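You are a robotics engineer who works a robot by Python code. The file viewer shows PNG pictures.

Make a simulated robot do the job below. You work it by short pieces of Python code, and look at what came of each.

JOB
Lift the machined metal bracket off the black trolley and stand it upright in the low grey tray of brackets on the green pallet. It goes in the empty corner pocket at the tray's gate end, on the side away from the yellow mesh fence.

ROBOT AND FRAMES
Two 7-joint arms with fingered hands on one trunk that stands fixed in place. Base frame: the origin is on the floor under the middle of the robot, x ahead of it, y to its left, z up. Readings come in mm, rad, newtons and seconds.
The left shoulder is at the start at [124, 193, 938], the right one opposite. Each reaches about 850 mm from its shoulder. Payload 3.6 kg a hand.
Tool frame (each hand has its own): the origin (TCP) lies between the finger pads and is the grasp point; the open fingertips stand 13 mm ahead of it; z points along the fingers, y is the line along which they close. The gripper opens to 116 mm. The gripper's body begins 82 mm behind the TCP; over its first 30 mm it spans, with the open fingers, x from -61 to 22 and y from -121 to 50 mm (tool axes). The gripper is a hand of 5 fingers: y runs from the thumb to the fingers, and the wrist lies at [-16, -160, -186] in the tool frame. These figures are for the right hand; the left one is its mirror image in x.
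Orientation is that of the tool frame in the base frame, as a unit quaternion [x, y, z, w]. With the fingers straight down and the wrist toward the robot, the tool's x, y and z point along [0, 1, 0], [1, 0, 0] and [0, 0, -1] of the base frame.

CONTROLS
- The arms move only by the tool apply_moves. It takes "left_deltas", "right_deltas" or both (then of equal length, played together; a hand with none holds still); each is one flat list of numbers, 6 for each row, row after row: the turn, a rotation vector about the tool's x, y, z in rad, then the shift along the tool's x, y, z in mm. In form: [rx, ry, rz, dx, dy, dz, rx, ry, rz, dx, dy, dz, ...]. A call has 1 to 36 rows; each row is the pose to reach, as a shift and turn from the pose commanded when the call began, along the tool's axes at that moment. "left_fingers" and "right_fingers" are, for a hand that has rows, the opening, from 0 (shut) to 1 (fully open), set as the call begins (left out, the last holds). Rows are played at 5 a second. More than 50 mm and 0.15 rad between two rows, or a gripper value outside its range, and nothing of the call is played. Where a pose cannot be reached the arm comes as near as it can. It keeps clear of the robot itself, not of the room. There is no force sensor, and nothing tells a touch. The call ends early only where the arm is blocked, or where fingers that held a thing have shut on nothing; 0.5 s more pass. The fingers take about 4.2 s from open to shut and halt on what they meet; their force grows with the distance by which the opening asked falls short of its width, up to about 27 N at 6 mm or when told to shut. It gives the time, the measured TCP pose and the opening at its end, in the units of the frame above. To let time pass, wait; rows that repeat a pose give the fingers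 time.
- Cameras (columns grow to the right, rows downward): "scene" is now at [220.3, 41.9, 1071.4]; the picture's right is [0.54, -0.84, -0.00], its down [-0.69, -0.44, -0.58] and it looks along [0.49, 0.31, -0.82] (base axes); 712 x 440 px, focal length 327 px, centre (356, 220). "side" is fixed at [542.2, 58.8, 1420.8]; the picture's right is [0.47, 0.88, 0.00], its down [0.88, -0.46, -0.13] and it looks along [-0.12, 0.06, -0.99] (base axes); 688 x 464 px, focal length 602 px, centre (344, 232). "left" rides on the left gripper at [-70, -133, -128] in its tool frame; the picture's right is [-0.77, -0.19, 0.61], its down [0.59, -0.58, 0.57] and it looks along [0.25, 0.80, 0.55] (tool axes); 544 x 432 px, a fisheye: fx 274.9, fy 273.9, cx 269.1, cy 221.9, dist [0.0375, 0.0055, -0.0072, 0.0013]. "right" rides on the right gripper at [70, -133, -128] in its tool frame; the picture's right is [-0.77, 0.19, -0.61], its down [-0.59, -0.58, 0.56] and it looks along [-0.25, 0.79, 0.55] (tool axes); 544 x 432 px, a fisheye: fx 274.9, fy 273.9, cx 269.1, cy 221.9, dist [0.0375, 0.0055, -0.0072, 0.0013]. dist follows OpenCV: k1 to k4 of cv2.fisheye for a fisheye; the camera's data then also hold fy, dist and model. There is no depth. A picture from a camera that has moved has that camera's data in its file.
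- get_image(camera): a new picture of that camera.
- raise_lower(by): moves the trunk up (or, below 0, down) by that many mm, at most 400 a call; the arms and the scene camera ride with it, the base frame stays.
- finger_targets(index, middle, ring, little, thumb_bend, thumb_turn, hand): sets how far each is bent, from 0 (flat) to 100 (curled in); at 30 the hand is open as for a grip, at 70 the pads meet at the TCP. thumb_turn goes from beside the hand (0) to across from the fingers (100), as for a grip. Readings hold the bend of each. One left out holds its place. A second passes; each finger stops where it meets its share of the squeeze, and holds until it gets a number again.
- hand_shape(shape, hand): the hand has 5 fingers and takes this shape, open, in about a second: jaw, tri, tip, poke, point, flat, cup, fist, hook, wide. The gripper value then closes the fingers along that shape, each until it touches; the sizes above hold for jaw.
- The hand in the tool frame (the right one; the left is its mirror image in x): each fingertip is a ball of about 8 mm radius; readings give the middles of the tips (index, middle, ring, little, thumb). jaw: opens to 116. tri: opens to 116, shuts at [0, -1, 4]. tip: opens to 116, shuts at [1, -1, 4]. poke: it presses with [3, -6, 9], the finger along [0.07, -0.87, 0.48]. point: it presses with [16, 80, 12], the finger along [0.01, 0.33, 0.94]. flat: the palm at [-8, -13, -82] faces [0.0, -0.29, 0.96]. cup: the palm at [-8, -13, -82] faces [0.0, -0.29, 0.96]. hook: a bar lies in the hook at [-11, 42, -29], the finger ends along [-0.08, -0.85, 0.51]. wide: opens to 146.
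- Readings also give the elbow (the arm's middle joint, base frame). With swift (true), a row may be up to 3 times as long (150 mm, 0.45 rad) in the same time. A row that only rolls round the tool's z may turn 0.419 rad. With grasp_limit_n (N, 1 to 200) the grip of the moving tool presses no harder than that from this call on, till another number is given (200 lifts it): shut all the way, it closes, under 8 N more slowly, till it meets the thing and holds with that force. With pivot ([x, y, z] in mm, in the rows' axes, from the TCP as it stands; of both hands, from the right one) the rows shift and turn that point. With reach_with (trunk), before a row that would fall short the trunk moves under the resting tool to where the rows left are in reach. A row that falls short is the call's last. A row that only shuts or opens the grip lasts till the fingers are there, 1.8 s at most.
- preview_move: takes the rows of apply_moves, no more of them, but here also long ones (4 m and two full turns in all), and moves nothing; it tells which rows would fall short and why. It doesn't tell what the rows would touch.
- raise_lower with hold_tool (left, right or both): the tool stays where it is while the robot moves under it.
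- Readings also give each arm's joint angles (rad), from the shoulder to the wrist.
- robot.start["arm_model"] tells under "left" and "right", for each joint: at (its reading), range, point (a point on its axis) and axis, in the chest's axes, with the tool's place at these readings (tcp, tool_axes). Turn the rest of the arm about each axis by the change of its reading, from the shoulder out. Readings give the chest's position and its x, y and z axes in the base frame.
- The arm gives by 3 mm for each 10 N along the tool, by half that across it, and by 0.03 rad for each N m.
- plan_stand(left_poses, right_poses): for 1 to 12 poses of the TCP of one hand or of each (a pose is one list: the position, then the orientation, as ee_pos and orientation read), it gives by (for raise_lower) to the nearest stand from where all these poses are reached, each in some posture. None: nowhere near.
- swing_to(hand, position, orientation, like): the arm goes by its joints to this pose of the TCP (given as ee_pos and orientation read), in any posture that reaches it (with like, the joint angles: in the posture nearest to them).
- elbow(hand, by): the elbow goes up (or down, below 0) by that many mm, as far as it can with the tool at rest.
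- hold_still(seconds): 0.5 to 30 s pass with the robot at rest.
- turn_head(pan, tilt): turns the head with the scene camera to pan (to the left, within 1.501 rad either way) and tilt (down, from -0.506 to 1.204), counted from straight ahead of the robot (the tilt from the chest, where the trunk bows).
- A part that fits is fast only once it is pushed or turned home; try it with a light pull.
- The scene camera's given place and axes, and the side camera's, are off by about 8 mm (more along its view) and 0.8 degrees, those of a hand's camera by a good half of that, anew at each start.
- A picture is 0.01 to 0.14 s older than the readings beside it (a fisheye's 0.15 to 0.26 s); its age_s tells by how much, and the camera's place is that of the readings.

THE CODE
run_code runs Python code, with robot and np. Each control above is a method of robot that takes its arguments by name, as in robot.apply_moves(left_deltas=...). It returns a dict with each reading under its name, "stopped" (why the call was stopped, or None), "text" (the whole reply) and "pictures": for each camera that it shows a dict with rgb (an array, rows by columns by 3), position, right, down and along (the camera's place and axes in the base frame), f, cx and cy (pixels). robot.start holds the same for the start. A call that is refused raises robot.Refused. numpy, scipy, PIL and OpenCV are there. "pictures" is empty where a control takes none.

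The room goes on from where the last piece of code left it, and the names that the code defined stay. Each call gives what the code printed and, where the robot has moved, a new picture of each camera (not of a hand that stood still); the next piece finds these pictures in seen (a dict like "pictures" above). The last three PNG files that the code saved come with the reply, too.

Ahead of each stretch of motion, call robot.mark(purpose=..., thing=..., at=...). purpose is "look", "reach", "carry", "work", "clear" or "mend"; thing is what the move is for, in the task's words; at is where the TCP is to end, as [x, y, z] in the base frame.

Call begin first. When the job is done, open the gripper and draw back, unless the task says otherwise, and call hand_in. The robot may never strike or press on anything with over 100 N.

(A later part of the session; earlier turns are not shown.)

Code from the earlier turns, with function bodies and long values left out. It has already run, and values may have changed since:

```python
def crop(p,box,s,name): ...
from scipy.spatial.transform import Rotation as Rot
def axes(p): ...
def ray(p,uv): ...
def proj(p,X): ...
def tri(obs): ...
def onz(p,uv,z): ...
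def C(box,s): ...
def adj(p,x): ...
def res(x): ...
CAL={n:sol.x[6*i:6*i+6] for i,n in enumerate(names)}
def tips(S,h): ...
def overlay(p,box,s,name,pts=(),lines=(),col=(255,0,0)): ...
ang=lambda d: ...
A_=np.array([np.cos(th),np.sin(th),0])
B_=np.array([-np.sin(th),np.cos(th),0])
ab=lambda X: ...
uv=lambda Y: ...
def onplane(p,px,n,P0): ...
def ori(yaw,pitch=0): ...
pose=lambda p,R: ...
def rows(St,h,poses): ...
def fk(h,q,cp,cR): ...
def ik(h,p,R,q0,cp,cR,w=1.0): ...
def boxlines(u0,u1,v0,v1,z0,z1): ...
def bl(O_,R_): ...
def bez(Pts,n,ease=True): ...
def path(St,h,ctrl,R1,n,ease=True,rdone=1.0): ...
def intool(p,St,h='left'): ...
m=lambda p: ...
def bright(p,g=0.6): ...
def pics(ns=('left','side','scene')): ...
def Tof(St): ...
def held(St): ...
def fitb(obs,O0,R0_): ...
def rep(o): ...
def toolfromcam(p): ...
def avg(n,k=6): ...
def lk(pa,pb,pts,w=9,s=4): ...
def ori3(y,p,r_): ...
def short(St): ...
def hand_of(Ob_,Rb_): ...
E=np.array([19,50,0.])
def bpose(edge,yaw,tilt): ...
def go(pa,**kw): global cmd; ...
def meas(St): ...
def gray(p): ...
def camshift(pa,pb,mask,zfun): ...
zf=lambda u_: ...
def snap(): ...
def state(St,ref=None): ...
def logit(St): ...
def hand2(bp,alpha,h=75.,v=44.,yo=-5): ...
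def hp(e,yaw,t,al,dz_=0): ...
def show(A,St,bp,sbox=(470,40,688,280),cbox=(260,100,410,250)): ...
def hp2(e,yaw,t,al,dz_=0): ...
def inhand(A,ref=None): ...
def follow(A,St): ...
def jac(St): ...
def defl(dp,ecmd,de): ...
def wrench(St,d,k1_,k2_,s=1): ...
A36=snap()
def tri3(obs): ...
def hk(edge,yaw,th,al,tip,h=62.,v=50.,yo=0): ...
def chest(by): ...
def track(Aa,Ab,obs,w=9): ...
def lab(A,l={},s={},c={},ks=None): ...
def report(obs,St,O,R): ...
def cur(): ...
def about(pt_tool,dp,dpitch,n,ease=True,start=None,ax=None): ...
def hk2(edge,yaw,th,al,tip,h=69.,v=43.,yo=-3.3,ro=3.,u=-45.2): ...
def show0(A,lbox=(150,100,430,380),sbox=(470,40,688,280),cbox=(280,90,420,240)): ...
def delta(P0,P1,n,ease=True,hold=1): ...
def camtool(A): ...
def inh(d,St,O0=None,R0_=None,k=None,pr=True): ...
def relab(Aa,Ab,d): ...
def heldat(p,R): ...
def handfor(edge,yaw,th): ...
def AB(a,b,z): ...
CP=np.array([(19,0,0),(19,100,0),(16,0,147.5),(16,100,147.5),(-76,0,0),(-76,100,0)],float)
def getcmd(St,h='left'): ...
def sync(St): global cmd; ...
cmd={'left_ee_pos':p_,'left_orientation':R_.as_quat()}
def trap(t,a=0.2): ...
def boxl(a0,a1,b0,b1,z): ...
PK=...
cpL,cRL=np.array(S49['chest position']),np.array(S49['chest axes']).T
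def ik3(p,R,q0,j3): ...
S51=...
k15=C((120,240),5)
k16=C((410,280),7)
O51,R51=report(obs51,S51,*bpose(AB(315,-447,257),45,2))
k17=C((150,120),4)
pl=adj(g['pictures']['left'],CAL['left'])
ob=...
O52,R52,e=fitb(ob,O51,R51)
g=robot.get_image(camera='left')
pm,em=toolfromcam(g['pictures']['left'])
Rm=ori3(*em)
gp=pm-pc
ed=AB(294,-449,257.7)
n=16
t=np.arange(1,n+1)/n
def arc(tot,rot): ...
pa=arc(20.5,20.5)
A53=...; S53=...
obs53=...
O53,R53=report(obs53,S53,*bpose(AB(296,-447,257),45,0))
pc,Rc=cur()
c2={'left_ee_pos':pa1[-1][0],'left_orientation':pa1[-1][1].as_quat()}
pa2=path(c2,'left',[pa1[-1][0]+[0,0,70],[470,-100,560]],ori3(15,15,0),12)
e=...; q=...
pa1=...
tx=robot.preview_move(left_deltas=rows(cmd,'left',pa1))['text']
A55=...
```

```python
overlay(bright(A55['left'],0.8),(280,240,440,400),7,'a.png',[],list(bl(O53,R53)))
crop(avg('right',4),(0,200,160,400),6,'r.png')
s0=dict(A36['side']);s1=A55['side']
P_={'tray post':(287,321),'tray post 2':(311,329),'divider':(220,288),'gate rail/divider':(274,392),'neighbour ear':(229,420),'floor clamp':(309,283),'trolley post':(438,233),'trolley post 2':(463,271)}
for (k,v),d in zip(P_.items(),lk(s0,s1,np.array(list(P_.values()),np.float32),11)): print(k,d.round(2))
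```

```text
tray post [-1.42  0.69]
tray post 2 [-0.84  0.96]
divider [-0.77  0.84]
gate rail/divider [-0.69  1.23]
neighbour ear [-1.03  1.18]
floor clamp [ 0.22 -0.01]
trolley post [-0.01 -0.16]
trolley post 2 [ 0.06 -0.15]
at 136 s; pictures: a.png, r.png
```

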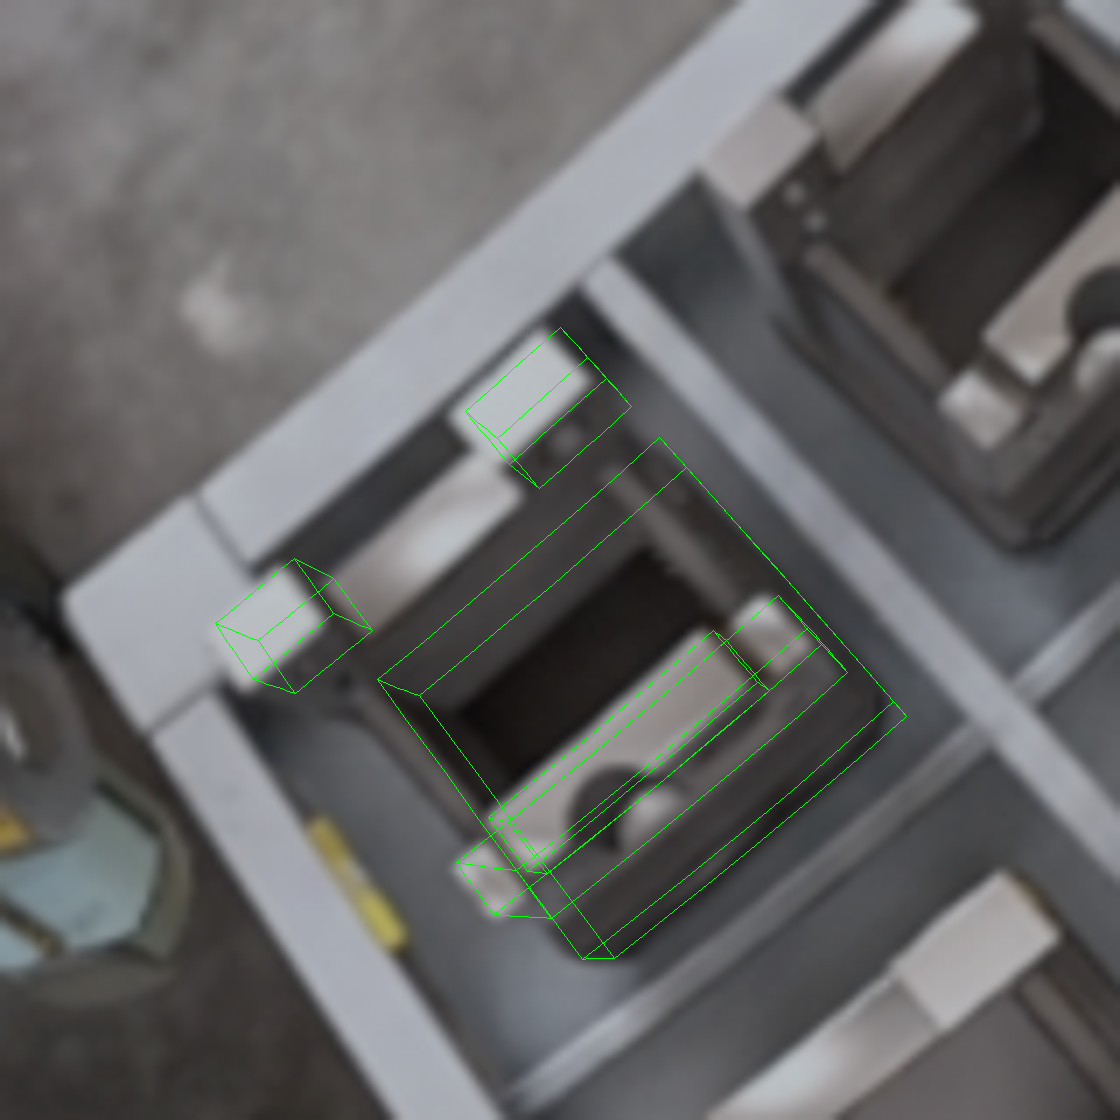

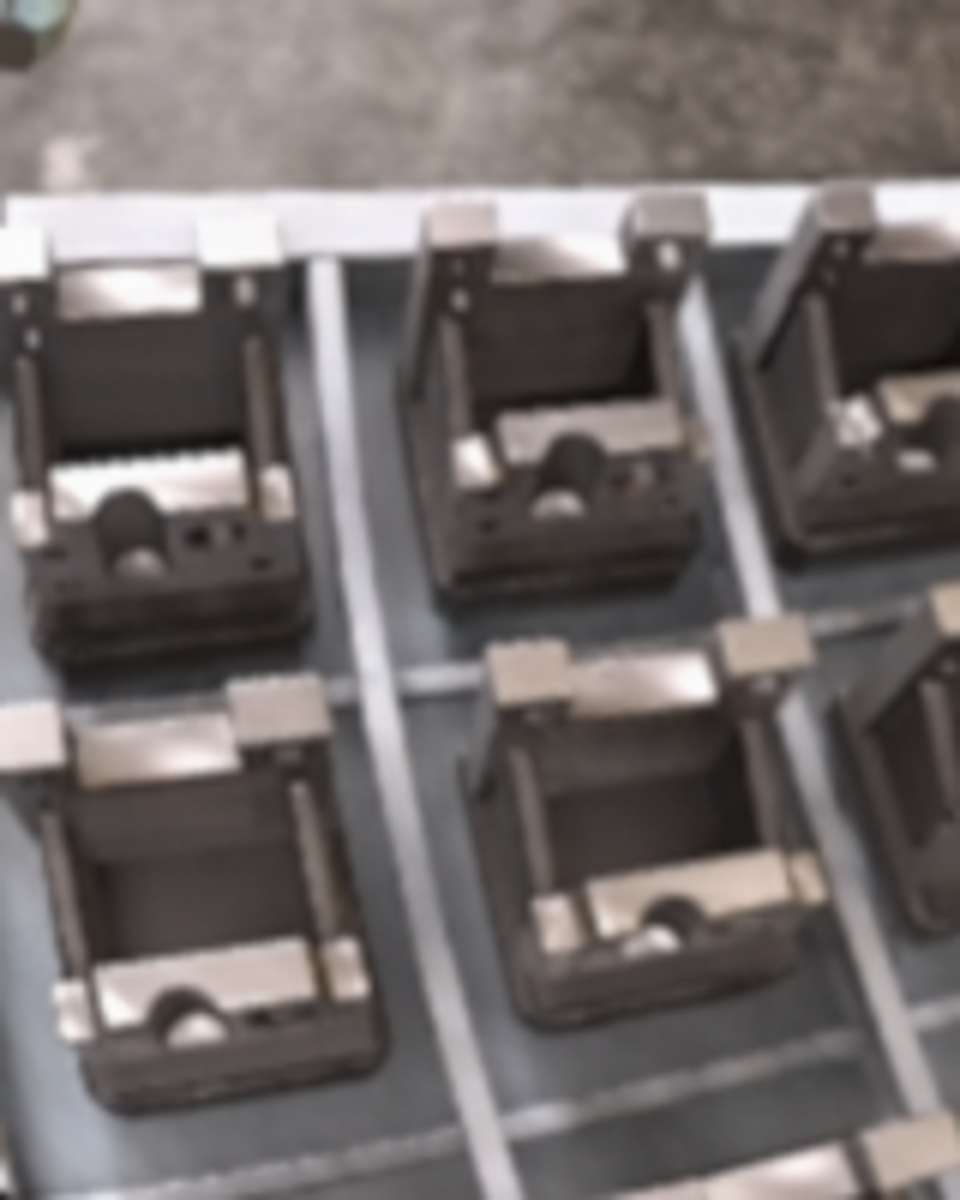

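Request:
hand_in()

```text
Handed in.
```

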